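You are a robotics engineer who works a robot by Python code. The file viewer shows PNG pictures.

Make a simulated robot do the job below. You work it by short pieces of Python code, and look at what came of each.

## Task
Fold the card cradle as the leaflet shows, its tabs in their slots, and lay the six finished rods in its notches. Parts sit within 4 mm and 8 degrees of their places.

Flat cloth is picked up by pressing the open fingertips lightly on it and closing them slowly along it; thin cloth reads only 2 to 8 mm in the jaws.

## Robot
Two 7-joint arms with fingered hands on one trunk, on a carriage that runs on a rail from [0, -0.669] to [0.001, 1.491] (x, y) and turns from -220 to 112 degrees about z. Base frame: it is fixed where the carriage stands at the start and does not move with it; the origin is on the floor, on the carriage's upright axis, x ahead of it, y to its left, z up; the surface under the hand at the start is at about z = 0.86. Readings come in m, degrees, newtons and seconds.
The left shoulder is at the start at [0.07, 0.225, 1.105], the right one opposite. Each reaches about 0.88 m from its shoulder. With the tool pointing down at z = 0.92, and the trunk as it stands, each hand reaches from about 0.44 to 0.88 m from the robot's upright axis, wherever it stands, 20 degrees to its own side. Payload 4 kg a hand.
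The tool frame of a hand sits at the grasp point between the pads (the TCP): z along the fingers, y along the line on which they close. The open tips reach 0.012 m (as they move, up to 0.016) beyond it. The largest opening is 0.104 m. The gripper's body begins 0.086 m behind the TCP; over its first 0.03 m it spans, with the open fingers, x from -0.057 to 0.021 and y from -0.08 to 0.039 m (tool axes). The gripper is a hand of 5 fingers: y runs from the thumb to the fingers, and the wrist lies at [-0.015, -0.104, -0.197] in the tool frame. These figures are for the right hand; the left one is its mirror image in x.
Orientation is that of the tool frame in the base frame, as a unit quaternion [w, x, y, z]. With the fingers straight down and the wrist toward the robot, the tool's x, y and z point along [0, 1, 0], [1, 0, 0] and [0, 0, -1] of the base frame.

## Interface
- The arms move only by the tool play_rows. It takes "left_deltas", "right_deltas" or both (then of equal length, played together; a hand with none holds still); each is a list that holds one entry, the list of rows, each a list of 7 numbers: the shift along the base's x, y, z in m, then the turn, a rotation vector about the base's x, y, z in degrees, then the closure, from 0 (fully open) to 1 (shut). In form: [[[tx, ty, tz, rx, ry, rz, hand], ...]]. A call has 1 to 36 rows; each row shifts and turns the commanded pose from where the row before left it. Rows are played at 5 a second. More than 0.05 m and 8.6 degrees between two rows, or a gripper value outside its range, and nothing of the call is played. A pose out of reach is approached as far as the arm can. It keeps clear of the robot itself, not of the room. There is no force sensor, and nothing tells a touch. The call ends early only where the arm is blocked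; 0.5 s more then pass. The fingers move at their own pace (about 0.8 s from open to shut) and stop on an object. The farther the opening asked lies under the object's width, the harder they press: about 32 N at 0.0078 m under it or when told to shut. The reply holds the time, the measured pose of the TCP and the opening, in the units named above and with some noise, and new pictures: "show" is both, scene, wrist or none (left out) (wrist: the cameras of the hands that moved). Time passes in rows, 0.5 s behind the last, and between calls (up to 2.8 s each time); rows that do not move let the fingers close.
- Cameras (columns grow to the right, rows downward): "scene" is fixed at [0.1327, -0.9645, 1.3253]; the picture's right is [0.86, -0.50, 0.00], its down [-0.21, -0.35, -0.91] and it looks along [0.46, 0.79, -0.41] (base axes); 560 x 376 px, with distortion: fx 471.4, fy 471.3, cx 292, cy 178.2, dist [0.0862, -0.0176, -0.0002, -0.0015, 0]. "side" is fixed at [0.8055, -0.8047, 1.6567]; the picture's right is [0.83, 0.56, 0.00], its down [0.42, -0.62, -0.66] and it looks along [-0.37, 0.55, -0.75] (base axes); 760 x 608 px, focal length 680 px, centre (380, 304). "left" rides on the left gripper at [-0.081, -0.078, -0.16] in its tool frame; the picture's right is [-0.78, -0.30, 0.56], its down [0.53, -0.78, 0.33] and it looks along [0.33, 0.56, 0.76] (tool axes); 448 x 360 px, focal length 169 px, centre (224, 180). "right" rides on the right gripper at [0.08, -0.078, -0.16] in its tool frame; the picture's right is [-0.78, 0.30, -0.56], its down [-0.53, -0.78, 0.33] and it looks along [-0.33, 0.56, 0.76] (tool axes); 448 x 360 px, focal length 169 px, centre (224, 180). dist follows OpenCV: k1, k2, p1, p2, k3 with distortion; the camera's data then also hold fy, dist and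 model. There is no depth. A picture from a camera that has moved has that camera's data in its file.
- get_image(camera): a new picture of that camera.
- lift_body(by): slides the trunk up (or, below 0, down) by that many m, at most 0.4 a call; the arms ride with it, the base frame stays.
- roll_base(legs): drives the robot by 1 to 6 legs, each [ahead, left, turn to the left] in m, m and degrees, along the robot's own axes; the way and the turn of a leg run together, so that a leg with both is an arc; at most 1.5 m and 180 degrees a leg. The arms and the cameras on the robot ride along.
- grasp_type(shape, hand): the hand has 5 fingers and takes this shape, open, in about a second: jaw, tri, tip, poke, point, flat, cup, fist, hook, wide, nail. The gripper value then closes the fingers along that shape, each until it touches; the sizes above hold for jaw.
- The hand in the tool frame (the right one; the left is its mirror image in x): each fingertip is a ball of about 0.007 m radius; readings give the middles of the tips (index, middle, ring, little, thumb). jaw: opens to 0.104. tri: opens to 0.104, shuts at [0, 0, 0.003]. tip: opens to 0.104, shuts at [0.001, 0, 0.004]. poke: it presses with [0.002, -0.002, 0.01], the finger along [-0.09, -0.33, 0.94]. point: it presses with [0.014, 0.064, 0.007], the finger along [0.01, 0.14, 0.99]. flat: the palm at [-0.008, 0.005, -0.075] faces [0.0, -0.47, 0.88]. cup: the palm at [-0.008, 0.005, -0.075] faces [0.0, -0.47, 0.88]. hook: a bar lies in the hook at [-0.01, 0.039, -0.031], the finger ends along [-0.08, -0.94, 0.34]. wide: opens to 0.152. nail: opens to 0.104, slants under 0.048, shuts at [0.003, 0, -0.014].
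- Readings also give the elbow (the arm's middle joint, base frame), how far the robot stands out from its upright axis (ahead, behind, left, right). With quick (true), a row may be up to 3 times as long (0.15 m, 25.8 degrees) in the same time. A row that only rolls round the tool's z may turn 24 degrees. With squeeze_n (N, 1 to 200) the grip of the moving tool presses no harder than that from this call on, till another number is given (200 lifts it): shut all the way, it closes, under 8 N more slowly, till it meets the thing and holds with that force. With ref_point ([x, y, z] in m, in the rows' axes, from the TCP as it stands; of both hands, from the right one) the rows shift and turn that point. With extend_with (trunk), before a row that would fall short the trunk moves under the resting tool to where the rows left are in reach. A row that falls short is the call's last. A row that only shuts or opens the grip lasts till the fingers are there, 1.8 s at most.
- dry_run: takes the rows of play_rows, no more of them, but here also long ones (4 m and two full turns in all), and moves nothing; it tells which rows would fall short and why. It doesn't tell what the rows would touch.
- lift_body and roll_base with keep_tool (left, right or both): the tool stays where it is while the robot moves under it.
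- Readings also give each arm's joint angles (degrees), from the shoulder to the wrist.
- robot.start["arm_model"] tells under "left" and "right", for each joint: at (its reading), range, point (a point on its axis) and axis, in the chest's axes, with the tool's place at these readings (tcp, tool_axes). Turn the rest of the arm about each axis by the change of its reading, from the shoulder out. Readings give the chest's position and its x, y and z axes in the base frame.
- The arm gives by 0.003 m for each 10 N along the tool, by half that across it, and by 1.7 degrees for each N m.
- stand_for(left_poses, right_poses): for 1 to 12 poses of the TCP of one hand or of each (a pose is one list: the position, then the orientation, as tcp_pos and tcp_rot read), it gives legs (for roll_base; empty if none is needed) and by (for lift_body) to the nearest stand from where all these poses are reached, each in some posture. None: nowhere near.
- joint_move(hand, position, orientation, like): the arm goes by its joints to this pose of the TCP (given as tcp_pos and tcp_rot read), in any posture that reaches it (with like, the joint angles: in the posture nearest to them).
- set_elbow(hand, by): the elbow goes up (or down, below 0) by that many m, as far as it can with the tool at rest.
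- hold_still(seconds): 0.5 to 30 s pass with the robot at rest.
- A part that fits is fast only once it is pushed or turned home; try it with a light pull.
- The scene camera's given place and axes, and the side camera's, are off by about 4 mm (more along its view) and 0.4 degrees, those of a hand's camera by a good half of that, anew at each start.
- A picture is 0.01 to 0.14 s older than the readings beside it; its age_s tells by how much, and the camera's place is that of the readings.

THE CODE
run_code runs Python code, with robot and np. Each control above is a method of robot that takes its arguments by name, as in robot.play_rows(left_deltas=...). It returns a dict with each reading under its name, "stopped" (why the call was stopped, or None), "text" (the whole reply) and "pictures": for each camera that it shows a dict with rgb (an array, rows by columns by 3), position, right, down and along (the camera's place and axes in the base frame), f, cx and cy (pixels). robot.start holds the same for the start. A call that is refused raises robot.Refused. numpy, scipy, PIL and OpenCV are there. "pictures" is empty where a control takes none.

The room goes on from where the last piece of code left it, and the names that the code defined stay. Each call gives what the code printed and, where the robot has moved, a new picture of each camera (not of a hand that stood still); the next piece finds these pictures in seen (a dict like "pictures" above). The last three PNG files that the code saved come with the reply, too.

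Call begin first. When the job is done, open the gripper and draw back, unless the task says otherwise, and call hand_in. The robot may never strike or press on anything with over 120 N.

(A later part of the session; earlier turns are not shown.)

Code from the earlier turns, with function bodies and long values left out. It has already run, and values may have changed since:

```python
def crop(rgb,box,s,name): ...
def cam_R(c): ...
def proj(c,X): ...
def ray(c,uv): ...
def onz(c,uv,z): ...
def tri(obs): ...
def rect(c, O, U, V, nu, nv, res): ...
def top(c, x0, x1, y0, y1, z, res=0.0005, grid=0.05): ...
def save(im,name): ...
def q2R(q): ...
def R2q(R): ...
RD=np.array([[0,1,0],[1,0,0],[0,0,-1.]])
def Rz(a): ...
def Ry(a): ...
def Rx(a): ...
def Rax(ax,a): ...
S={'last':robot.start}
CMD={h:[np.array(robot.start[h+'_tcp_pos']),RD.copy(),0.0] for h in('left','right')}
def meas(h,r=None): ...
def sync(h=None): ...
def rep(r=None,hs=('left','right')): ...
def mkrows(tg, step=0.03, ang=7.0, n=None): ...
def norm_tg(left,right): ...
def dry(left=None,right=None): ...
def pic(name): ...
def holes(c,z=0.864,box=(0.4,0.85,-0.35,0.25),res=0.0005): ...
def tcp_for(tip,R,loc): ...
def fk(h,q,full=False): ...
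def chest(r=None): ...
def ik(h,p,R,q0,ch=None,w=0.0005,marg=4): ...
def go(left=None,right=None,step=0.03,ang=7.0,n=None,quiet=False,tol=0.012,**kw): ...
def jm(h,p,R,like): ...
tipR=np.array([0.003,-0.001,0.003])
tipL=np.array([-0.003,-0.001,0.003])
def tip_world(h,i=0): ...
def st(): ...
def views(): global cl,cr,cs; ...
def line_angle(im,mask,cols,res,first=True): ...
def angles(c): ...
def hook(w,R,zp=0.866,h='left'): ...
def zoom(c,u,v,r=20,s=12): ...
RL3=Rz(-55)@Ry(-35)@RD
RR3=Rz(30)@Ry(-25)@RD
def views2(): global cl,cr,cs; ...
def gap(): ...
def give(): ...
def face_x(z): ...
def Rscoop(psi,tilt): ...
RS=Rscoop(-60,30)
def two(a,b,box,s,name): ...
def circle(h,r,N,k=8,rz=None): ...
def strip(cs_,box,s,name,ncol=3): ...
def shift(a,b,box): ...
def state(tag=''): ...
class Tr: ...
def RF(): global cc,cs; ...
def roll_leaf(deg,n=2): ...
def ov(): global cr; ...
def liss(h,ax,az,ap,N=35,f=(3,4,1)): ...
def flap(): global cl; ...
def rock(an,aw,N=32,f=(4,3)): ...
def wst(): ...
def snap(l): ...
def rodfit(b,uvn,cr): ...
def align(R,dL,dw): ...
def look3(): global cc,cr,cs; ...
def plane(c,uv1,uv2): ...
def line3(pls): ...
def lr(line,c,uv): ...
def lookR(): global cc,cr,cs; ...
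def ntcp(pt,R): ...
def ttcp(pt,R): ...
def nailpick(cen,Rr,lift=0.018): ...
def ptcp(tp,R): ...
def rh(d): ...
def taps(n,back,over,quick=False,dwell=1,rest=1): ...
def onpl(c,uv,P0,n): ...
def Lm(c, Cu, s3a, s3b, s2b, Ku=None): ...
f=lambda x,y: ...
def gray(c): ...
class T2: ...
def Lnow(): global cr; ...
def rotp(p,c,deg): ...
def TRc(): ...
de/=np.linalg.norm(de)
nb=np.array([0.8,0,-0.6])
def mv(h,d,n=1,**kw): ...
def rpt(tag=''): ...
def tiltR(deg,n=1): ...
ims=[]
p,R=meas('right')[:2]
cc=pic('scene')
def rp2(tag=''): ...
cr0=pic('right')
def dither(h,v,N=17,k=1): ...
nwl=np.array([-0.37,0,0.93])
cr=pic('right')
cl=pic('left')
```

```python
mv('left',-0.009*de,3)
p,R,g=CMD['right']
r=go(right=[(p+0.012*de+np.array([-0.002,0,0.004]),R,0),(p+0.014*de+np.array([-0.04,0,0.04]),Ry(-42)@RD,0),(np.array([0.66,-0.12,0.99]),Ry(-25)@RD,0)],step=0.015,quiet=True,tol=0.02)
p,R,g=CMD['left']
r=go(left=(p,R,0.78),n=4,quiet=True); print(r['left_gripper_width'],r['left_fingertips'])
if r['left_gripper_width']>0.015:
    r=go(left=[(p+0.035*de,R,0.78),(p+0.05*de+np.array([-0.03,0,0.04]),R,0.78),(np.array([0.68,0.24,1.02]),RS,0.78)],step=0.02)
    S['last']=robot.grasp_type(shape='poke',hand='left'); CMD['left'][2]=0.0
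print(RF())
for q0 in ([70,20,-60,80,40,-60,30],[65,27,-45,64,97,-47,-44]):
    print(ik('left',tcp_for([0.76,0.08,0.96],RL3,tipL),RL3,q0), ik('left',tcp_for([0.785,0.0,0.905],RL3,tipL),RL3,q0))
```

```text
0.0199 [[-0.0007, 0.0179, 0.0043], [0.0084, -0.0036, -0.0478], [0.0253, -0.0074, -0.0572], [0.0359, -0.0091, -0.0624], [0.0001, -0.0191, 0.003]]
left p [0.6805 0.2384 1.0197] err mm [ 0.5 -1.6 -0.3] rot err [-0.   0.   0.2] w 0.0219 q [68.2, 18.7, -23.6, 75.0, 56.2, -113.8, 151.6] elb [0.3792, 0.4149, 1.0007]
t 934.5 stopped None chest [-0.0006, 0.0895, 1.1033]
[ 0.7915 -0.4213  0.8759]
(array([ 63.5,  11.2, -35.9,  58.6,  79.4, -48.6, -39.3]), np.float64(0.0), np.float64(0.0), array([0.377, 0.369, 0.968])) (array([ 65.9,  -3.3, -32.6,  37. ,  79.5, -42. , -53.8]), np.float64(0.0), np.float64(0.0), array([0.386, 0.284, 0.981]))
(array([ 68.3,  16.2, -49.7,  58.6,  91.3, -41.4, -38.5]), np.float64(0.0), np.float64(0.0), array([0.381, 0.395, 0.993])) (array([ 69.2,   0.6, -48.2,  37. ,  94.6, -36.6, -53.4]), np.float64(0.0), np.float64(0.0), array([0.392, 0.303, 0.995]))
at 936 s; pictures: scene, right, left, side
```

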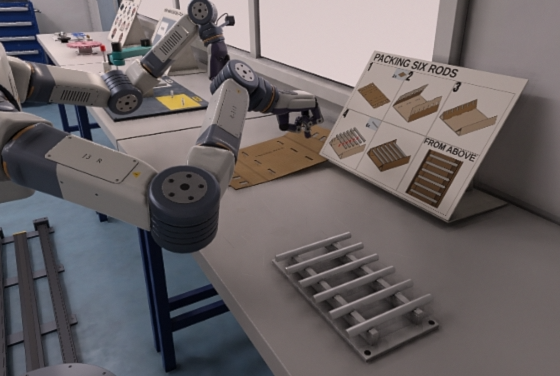

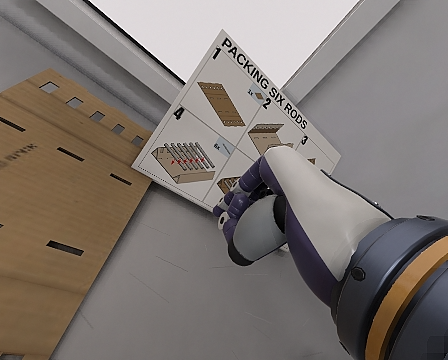

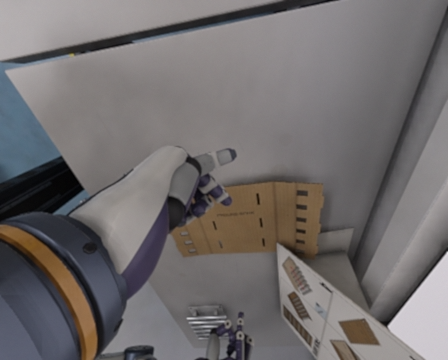

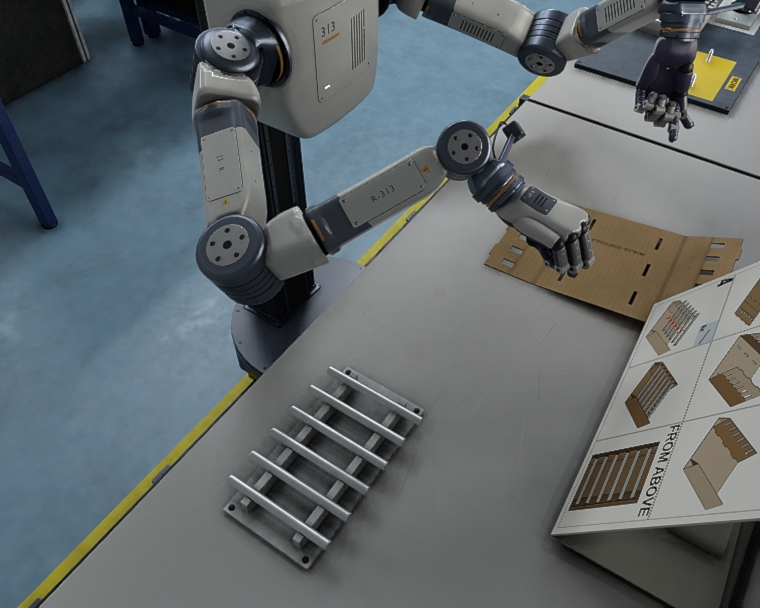

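```python
r=go(right=(np.array([0.62,-0.20,1.0]),RR3,0),step=0.03,quiet=True)
pl=tcp_for([0.70,0.13,1.0],RL3,tipL)
q=ik('left',pl,RL3,[68,16,-50,59,91,-41,-38]); print(q)
jm('left',pl,RL3,q[0])
r=go(left=(tcp_for([0.765,0.05,0.94],RL3,tipL),RL3,0),right=(tcp_for([0.74,-0.10,0.93],RR3,tipR),RR3,0),step=0.025)
cr=pic('right');cl=pic('left');cs=pic('side');cc=pic('scene')
crop(cr['rgb'],(130,100,290,250),6,'c.png'); crop(cl['rgb'],(180,130,340,280),6,'a.png'); crop(cs['rgb'],(600,230,740,360),7,'b.png')
```

```text
(array([ 66. ,  29.9, -49.2,  80.2,  87.6, -43.8, -24.1]), np.float64(0.0), np.float64(0.0), array([0.351, 0.471, 0.992]))
left p [0.7023 0.1313 1.002 ] err mm [ 0.4 -1.2 -1. ] rot err [-0.3  0.  -0.1] w 0.0 q [71.7, 33.6, -60.2, 80.1, 95.7, -36.8, -24.9] elb [0.3498, 0.4891, 1.0236]
t 942.0 stopped None chest [0.0008, 0.0897, 1.106]
left p [0.7666 0.0525 0.942 ] err mm [-0.3  0.  -1. ] rot err [-0.3  0.1 -0.2] w 0.0 q [70.5, 13.8, -58.0, 54.2, 98.4, -35.2, -41.4] elb [0.388, 0.3801, 1.0027]
right p [ 0.7422 -0.1024  0.9318] err mm [ 1.   0.4 -1.3] rot err [-0.2  0.4 -0. ] w 0.0 q [66.7, 41.7, -58.0, 79.4, 68.9, -40.3, 1.0] elb [0.3194, -0.3513, 1.0082]
t 944.1 stopped None chest [-0.0003, 0.0894, 1.1034]
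at 944 s; pictures: scene, right, left, side, c.png, a.png, b.png
```

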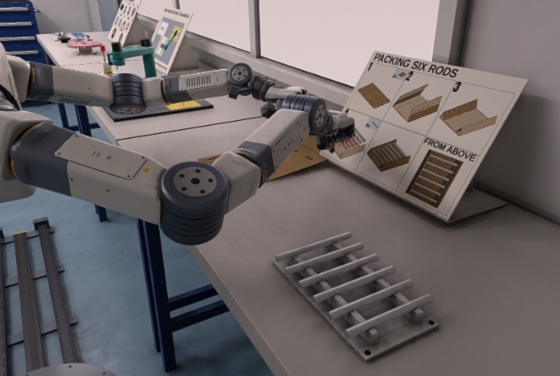

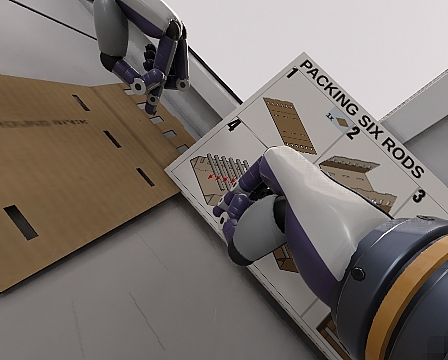

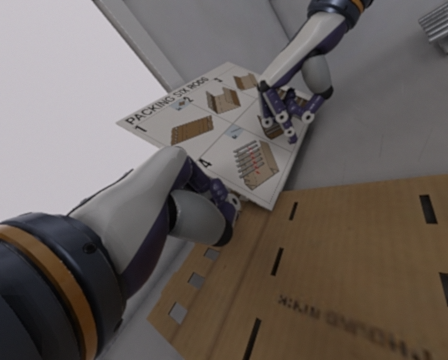

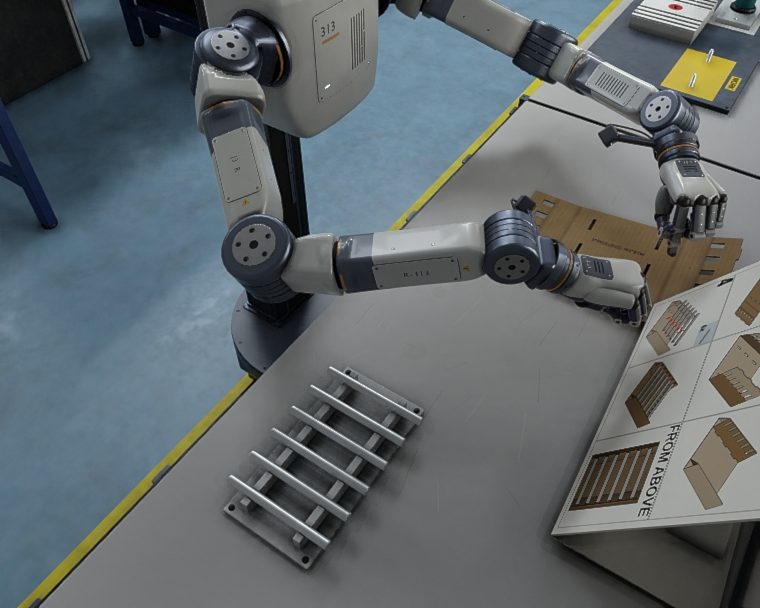

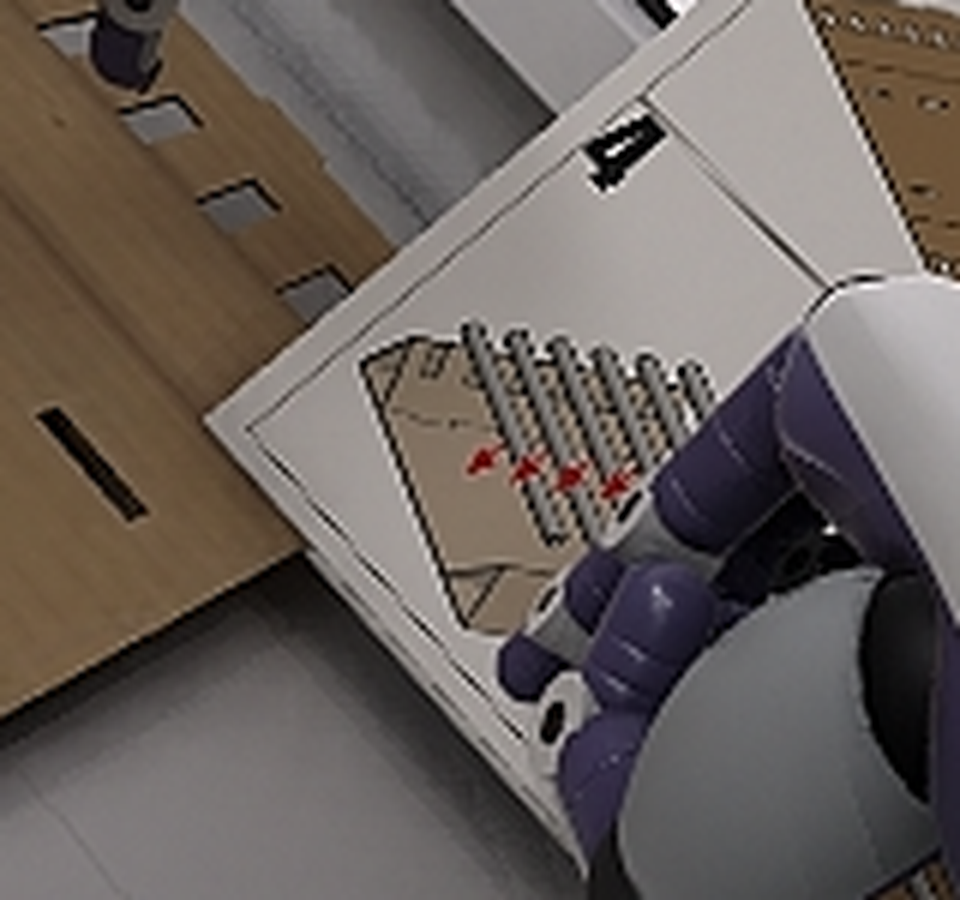

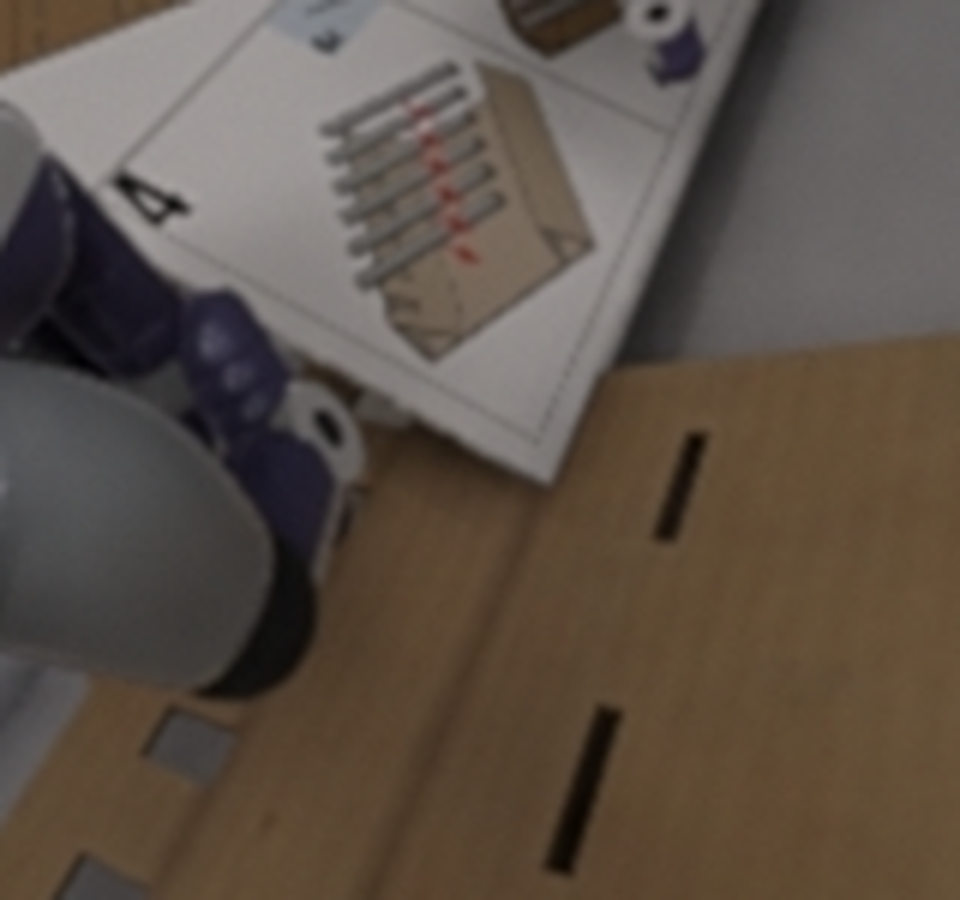

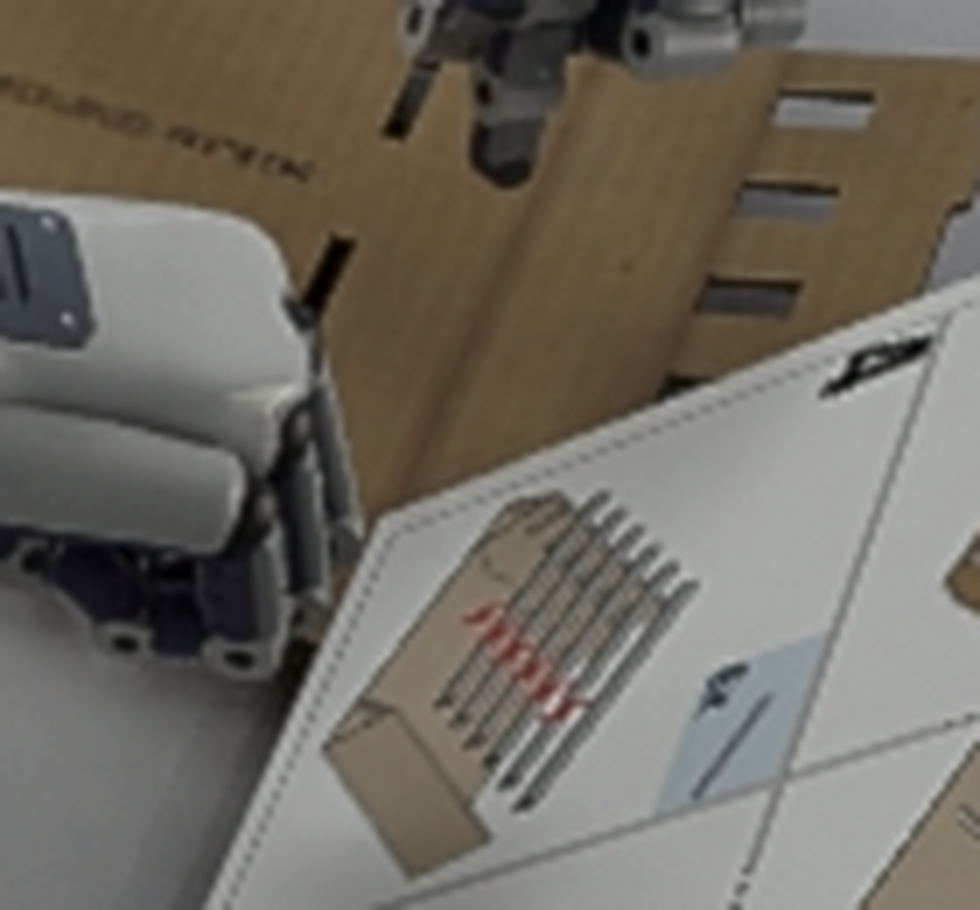

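```python
Cc,rc=tri([(cr,(130+205/6,100+419/6)),(cl,(180+549/6,130+487/6)),(cs,(600+379/7,230+520/7))]);print('C',np.round(Cc,4),np.round(rc,2))
Kc,rk=tri([(cr,(130+303/6,100+548/6)),(cl,(180+612/6,130+373/6))]);print('K',np.round(Kc,4),np.round(rk,2),np.linalg.norm(Cc-Kc))
W5,rw=tri([(cr,(130+278/6,100+293/6)),(cl,(180+357/6,130+420/6))]);print('W5',np.round(W5,4),np.round(rw,2))
de=Cc-RF(); de[2]=0; de/=np.linalg.norm(de); xn=np.array([de[1],-de[0],0]); print(de)
ue=0.57*xn+np.array([0,0,0.82]); nb=0.82*xn-np.array([0,0,0.57])
TLp=Cc+0.030*ue+0.000*nb+0.0075*de
TRp=Kc-0.013*xn-0.0075*de+np.array([0,0,-0.003])
print(TLp,TRp)
def lh(p): return (tcp_for(p,RL3,tipL),RL3,0.0)
def rr(p): return (tcp_for(p,RR3,tipR),RR3,0.0)
r=go(left=[lh(TLp+0.02*de+[0,0,0.01]),lh(TLp+0.006*de)],right=[rr(TRp-0.03*de+[-0.005,0,0.015]),rr(TRp-0.006*de)],step=0.012)
print(np.round(tip_world('left'),4),np.round(tip_world('right'),4),RF())
def v3():
    global cr,cl,cs,cc
    cr=pic('right');cl=pic('left');cs=pic('side');cc=pic('scene')
    crop(cr['rgb'],(150,120,270,240),8,'c.png'); crop(cl['rgb'],(200,130,320,240),8,'a.png')
v3()
```

```text
C [ 0.7702 -0.0019  0.8796] [[ 0.   0.8]
 [-0.4  0.1]
 [ 0.1 -0.6]]
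K [ 0.7688 -0.0421  0.8784] [[-0.5  0.4]
 [-0.6 -0.3]] 0.04020811233758227
W5 [0.7893 0.0113 0.9155] [[ 2.9 -2.6]
 [ 3.6  2.1]]
[-0.05105944  0.99869562  0.        ]
[0.78685462 0.00642094 0.90415153] [ 0.75619674 -0.0502652   0.87541097]
left p [0.7877 0.0146 0.9072] err mm [-0.8 -0.3  0. ] rot err [-0.3  0.1 -0.2] w 0.0 q [70.2, 2.9, -53.4, 37.3, 102.0, -35.5, -55.3] elb [0.3936, 0.318, 1.0016]
right p [ 0.7599 -0.0597  0.8752] err mm [ 2.2 -0.7 -3.4] rot err [-0.2  0.4 -0. ] w 0.0 q [63.3, 34.4, -59.7, 73.5, 62.5, -35.3, 2.8] elb [0.3342, -0.3126, 0.984]
t 946.1 stopped None chest [-0.0001, 0.0893, 1.1034]
[0.7795 0.0197 0.9017] [ 0.7587 -0.0569  0.8738] [ 0.7915 -0.4211  0.8756]
at 946 s; pictures: scene, right, left, side, c.png, a.png
```

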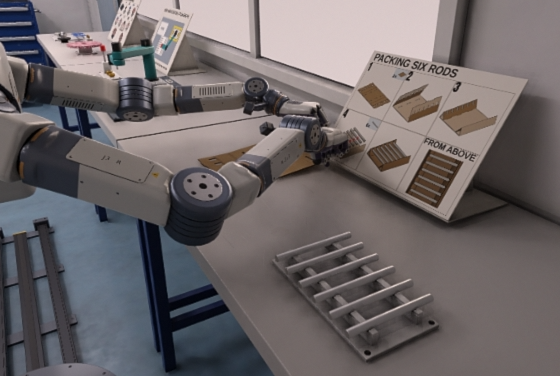

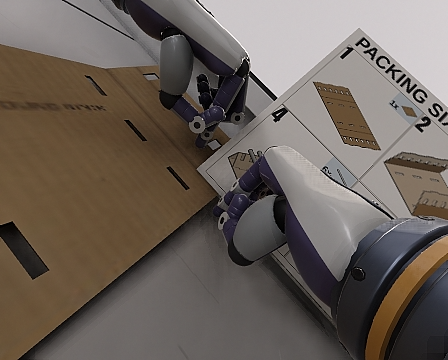

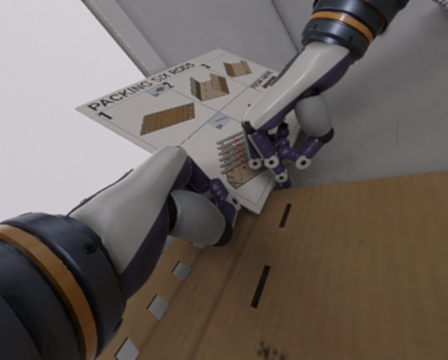

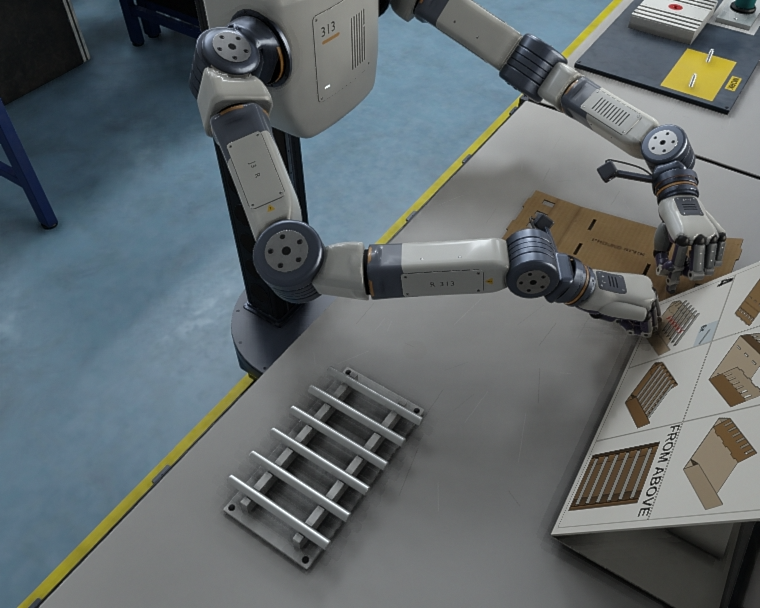

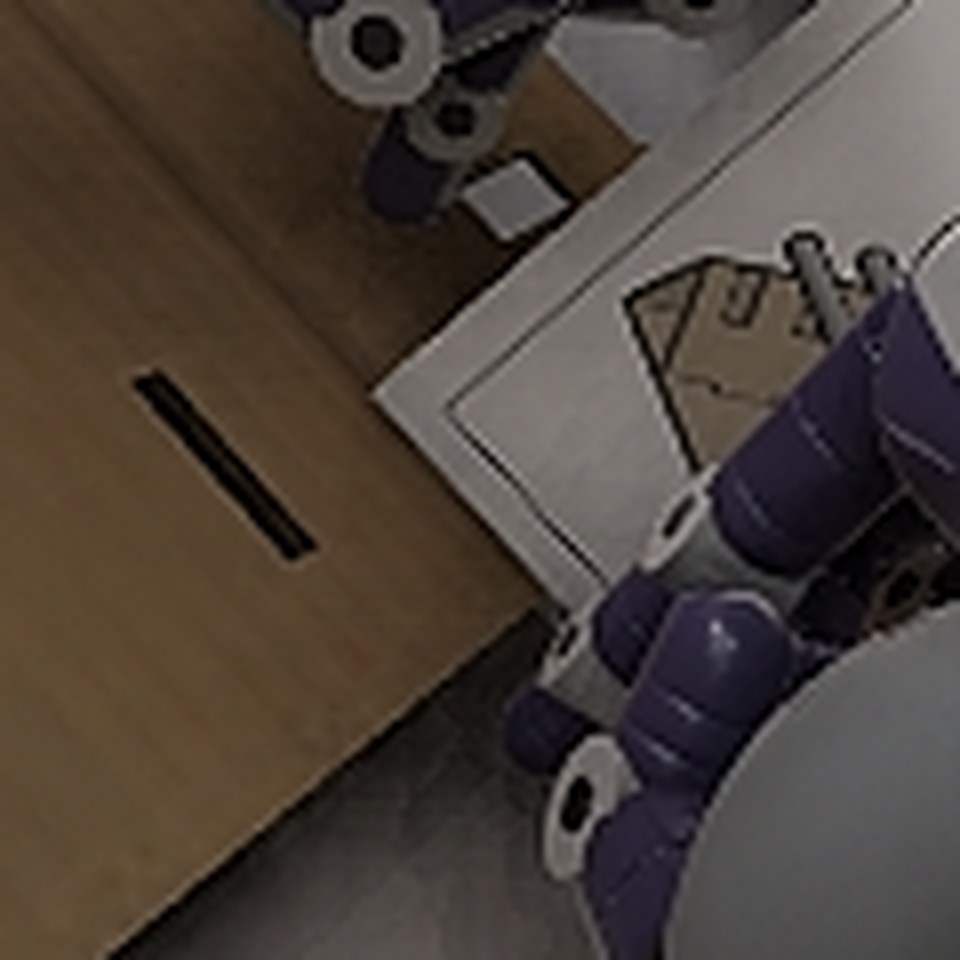

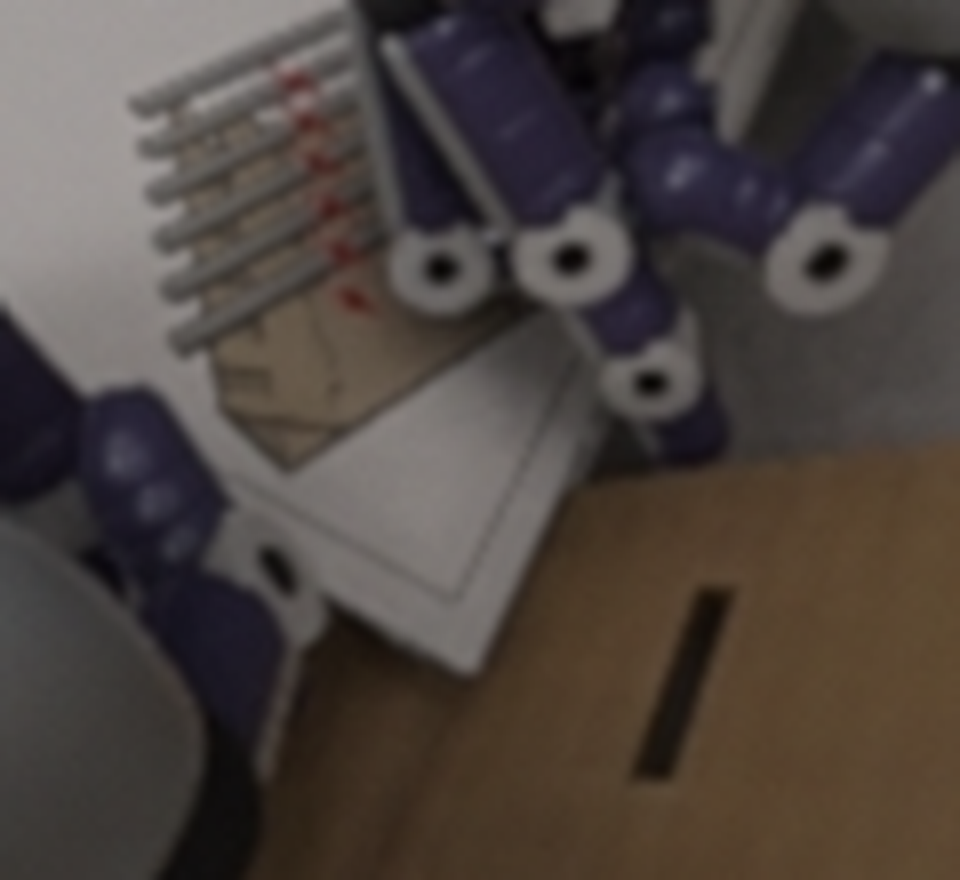

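```python
import linecache
cs=pic('side');cc=pic('scene');cr=pic('right');cl=pic('left')
save(cs['rgb'],'a.png') if False else None
from PIL import Image
Image.fromarray(cs['rgb']).resize((1520,1216),Image.LANCZOS).save('a.png')
Image.fromarray(cr['rgb']).resize((1344,1080),Image.LANCZOS).save('b.png')
Image.fromarray(cl['rgb']).resize((1344,1080),Image.LANCZOS).save('c.png')
print(S['last']['text'])
```

```text
time_s: 946.1
left_tcp_pos: [0.7877, 0.0146, 0.9072]
left_tcp_rot: [0.289, 0.909, 0.286, 0.088]
left_gripper_width: 0.0
left_shape: poke
left_fingertips: [[-0.0038, -0.0105, -0.0006], [0.0089, -0.0042, -0.0466], [0.0252, -0.0075, -0.0552], [0.0375, -0.0089, -0.062], [-0.0148, 0.0101, -0.0388]]
left_joint angles: [70.2, 2.9, -53.4, 37.3, 102.0, -35.5, -55.3]
left_elbow: [0.3936, 0.318, 1.0016]
right_tcp_pos: [0.7599, -0.0597, 0.8752]
right_tcp_rot: [0.106, 0.489, 0.846, 0.184]
right_gripper_width: 0.0
right_shape: poke
right_fingertips: [[0.003, -0.0003, 0.0014], [-0.009, -0.005, -0.0471], [-0.0245, -0.007, -0.0547], [-0.0379, -0.009, -0.0606], [0.0062, -0.0028, -0.041]]
right_joint angles: [63.3, 34.4, -59.7, 73.5, 62.5, -35.3, 2.8]
right_elbow: [0.3342, -0.3126, 0.984]
left joints allow a turn about the tool's z of: [10.0, 0.0]
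right joints allow a turn about the tool's z of: [140.0, -70.0]
trunk travel left (down, up): [-0.6, 0.34]
robot x, y, heading: [0.0009, 0.0912, -0.0]
stands out: [0.832, 0.228, 1.621, 0.979]
chest position: [-0.0001, 0.0893, 1.1034]
chest axes: [[1.0, 0.0, 0.0001], [0.0, 1.0, 0.0], [-0.0001, 0.0, 1.0]]
at 946 s; pictures: a.png, b.png, c.png
```

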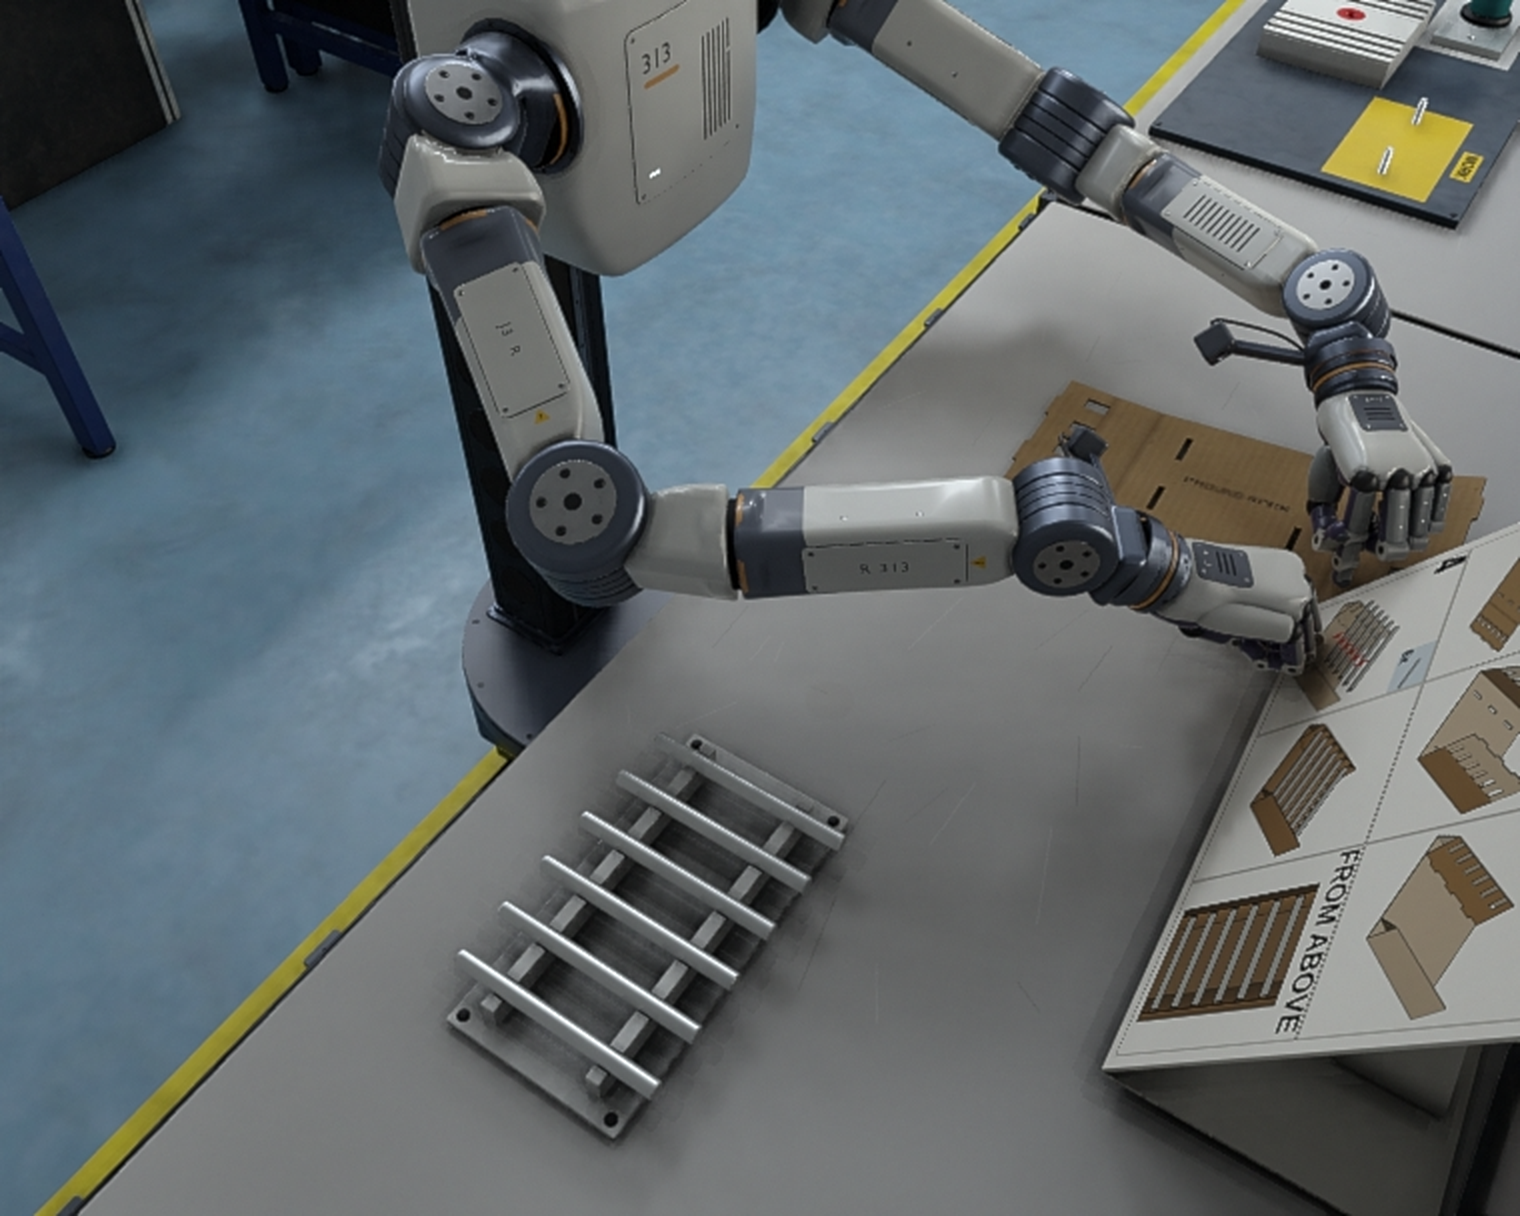

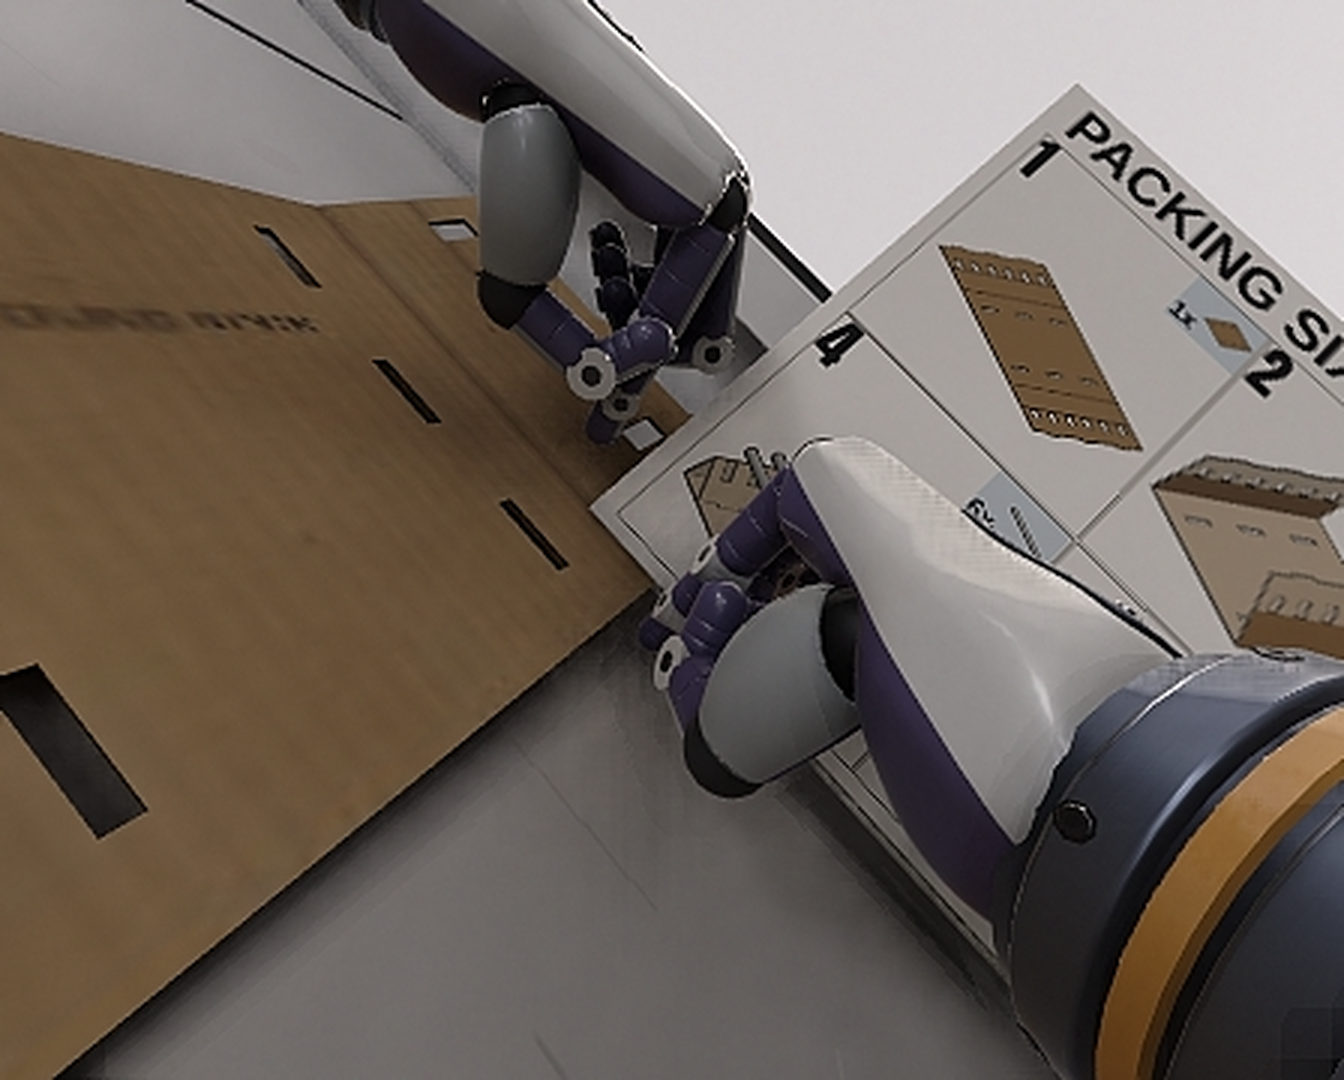

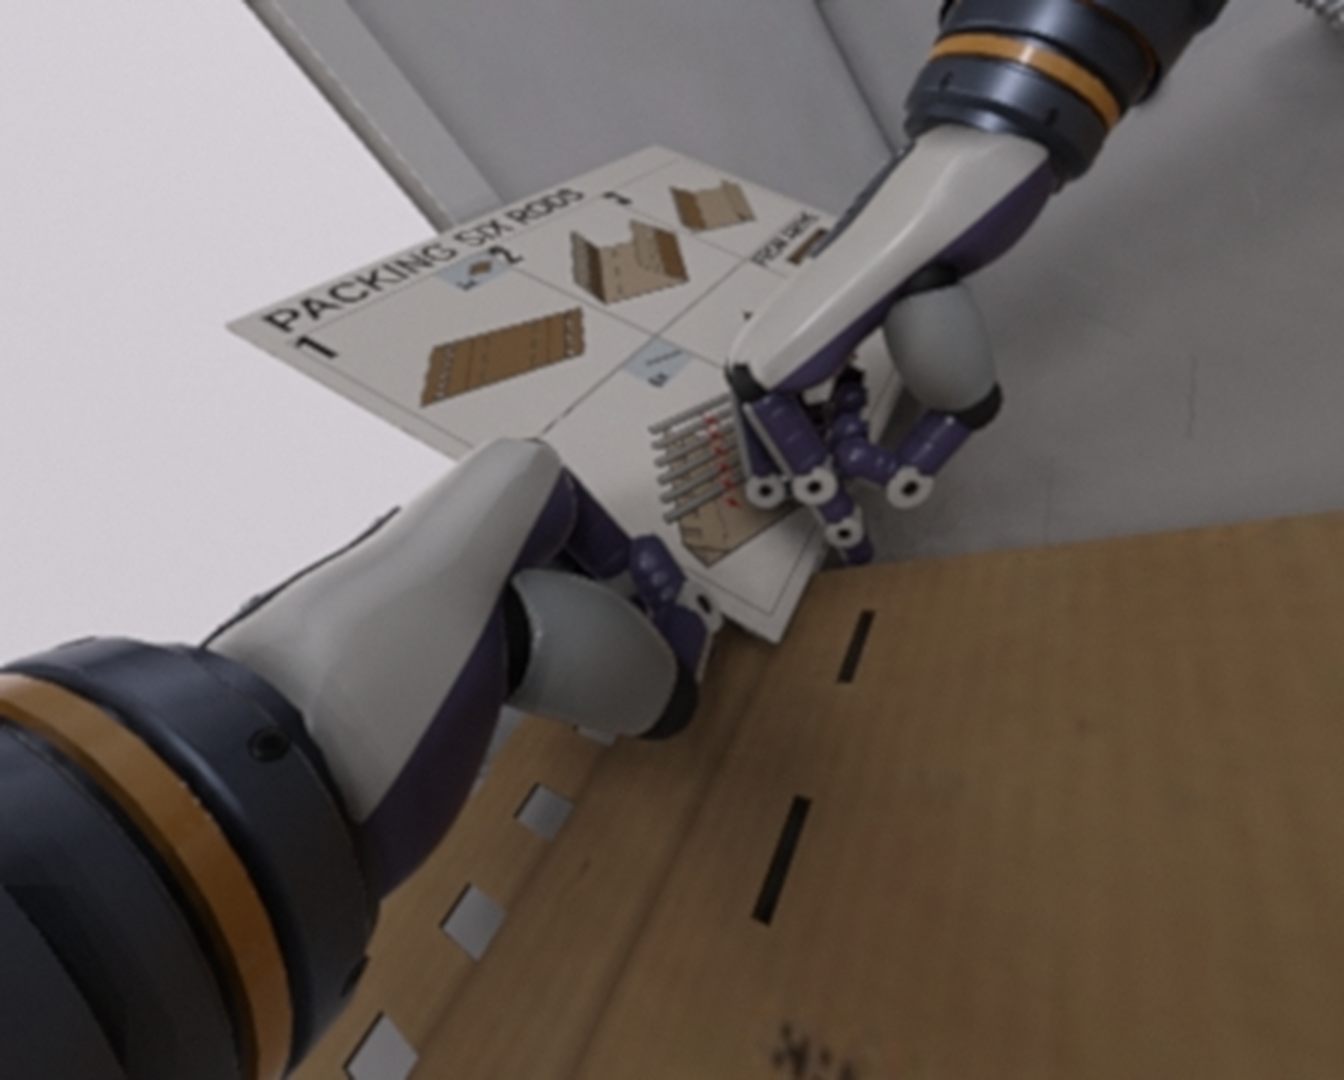

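```python
def both(dl,dr,n=2,**kw):
    return go(left=(CMD['left'][0]+np.array(dl),CMD['left'][1],CMD['left'][2]),right=(CMD['right'][0]+np.array(dr),CMD['right'][1],CMD['right'][2]),n=n,quiet=True,tol=0.025,**kw)
def rp3(tag=''):
    g=give()
    print(tag,'give',g[0],g[1],g[2],'tipL',np.round(tip_world('left',0),4),'tipR',np.round(tip_world('right',0),4),'RF',RF())
    return g[0]
rp3('start')
both([0.003,-0.008,0],[0,0.004,0.0005],n=3); rp3()
for k in range(3):
    both([0,-0.002,0],[0,0.0015,0],n=2); rp3()
v3()
```

```text
start give 0.4 [-0.8 -0.3  0. ] [ 2.2 -0.7 -3.4] tipL [0.7795 0.0197 0.9017] tipR [ 0.7587 -0.0569  0.8738] RF [ 0.7915 -0.4211  0.8755]
 give -0.6 [-0.5 -1.  -0.5] [ 1.3 -0.4 -2.4] tipL [0.7828 0.0111 0.9012] tipR [ 0.7578 -0.0526  0.8753] RF [ 0.7915 -0.4211  0.8756]
 give 0.4 [ 0.2 -0.1 -0.4] [ 2.9 -0.5 -2.1] tipL [0.7835 0.0099 0.9012] tipR [ 0.7594 -0.0512  0.8756] RF [ 0.7916 -0.4211  0.8756]
 give 2.4 [0.3 0.5 0.4] [ 2.8 -1.9 -2.1] tipL [0.7836 0.0086 0.9021] tipR [ 0.7593 -0.0511  0.8756] RF [ 0.7916 -0.4211  0.8756]
 give 1.5 [ 0.6  1.2 -0.9] [ 2.9 -0.3 -2.5] tipL [0.7839 0.0072 0.9007] tipR [ 0.7581 -0.049   0.8741] RF [ 0.7887 -0.422   0.8824]
at 950 s; pictures: scene, right, left, side, c.png, a.png
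```

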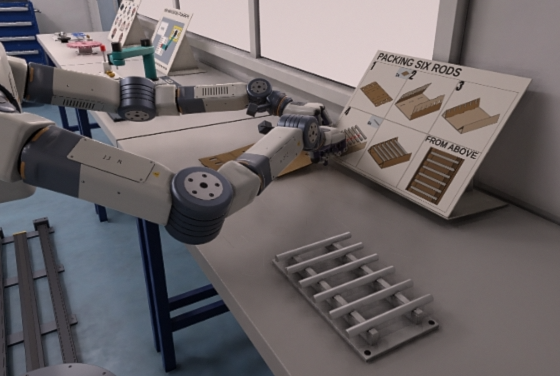

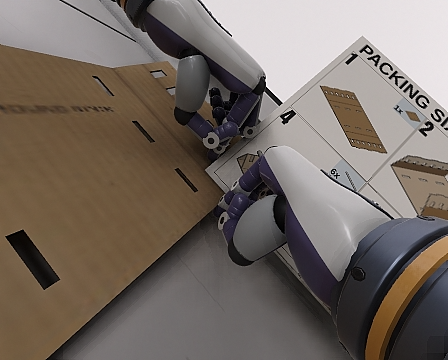

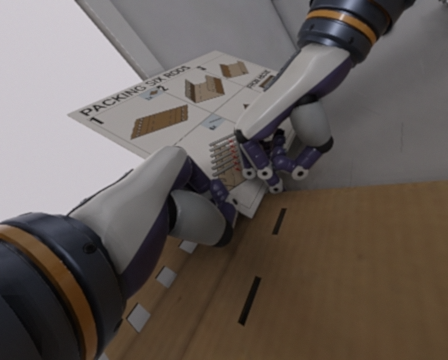

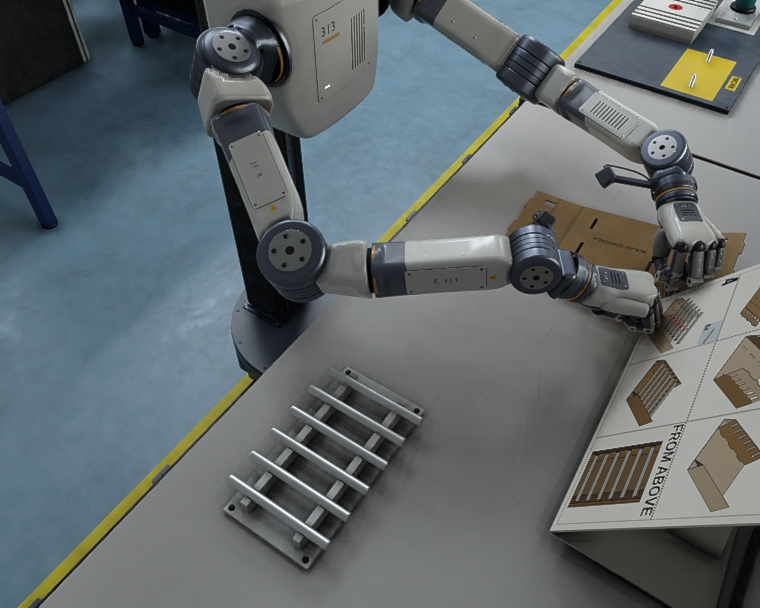

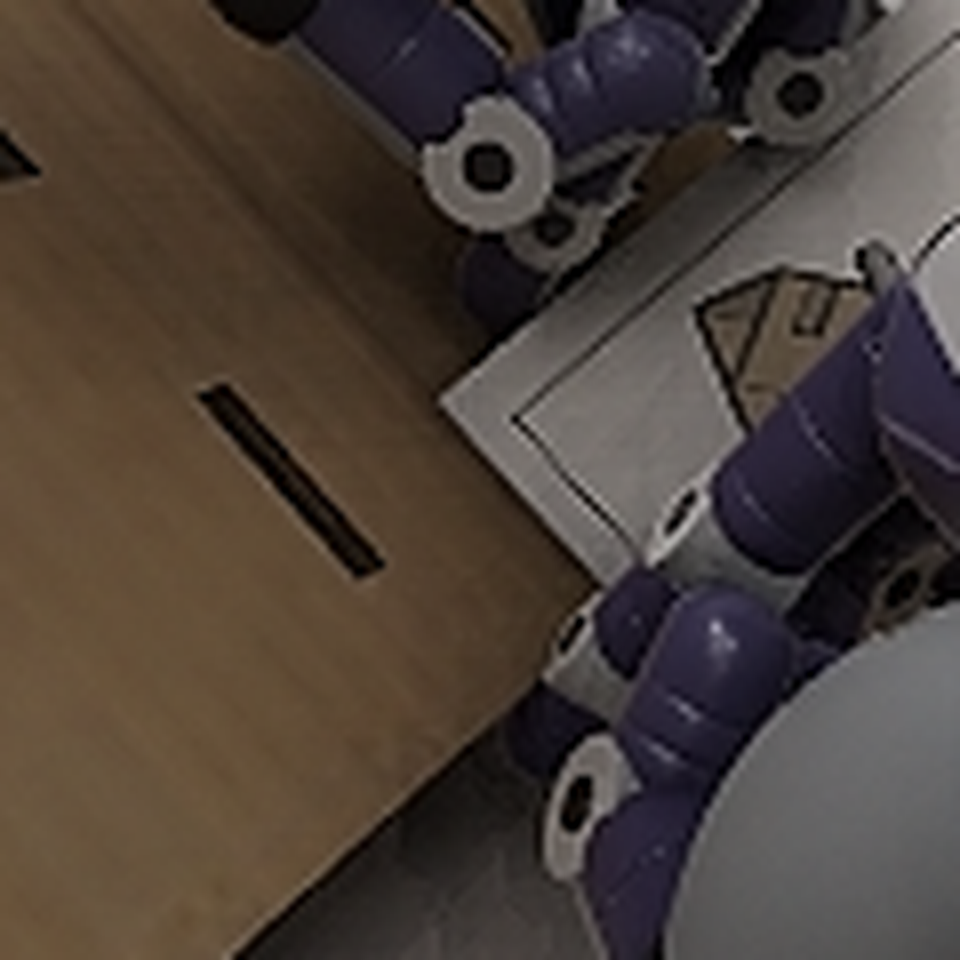

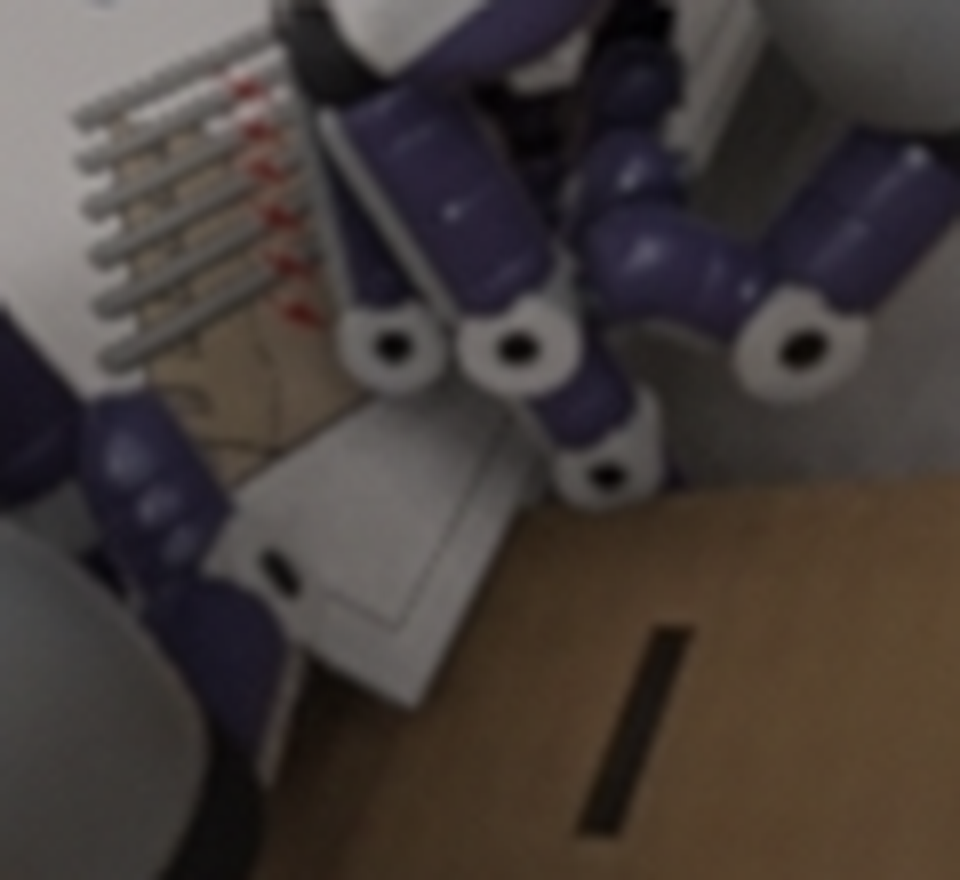

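```python
print(RR3@np.array([-0.09,-0.33,0.94]), RL3@np.array([0.09,-0.33,0.94]))
for k in range(6):
    both([0,-0.001,0],[0,0.002,0],n=2); g=rp3()
    if g>10: break
v3()
```

```text
[ 0.13002602 -0.02885249 -0.99139335] [ 0.22792493 -0.16860033 -0.95928315]
 give 3.6 [ 0.7  2.2 -1. ] [ 1.5 -1.4 -1.6] tipL [0.782  0.0085 0.9011] tipR [ 0.76   -0.0468  0.8752] RF [ 0.7875 -0.4199  0.8826]
 give 7.8 [ 0.4  3.6 -1.3] [ 2.3 -4.2 -1.2] tipL [0.7849 0.0055 0.9012] tipR [ 0.7608 -0.0476  0.8756] RF [ 0.7832 -0.4212  0.8824]
 give 11.8 [ 1.1  6.3 -2.5] [ 2.7 -5.5 -1.9] tipL [0.7856 0.0072 0.9001] tipR [ 0.7603 -0.0474  0.8743] RF [ 0.781  -0.4209  0.8826]
at 953 s; pictures: scene, side, c.png, a.png
```

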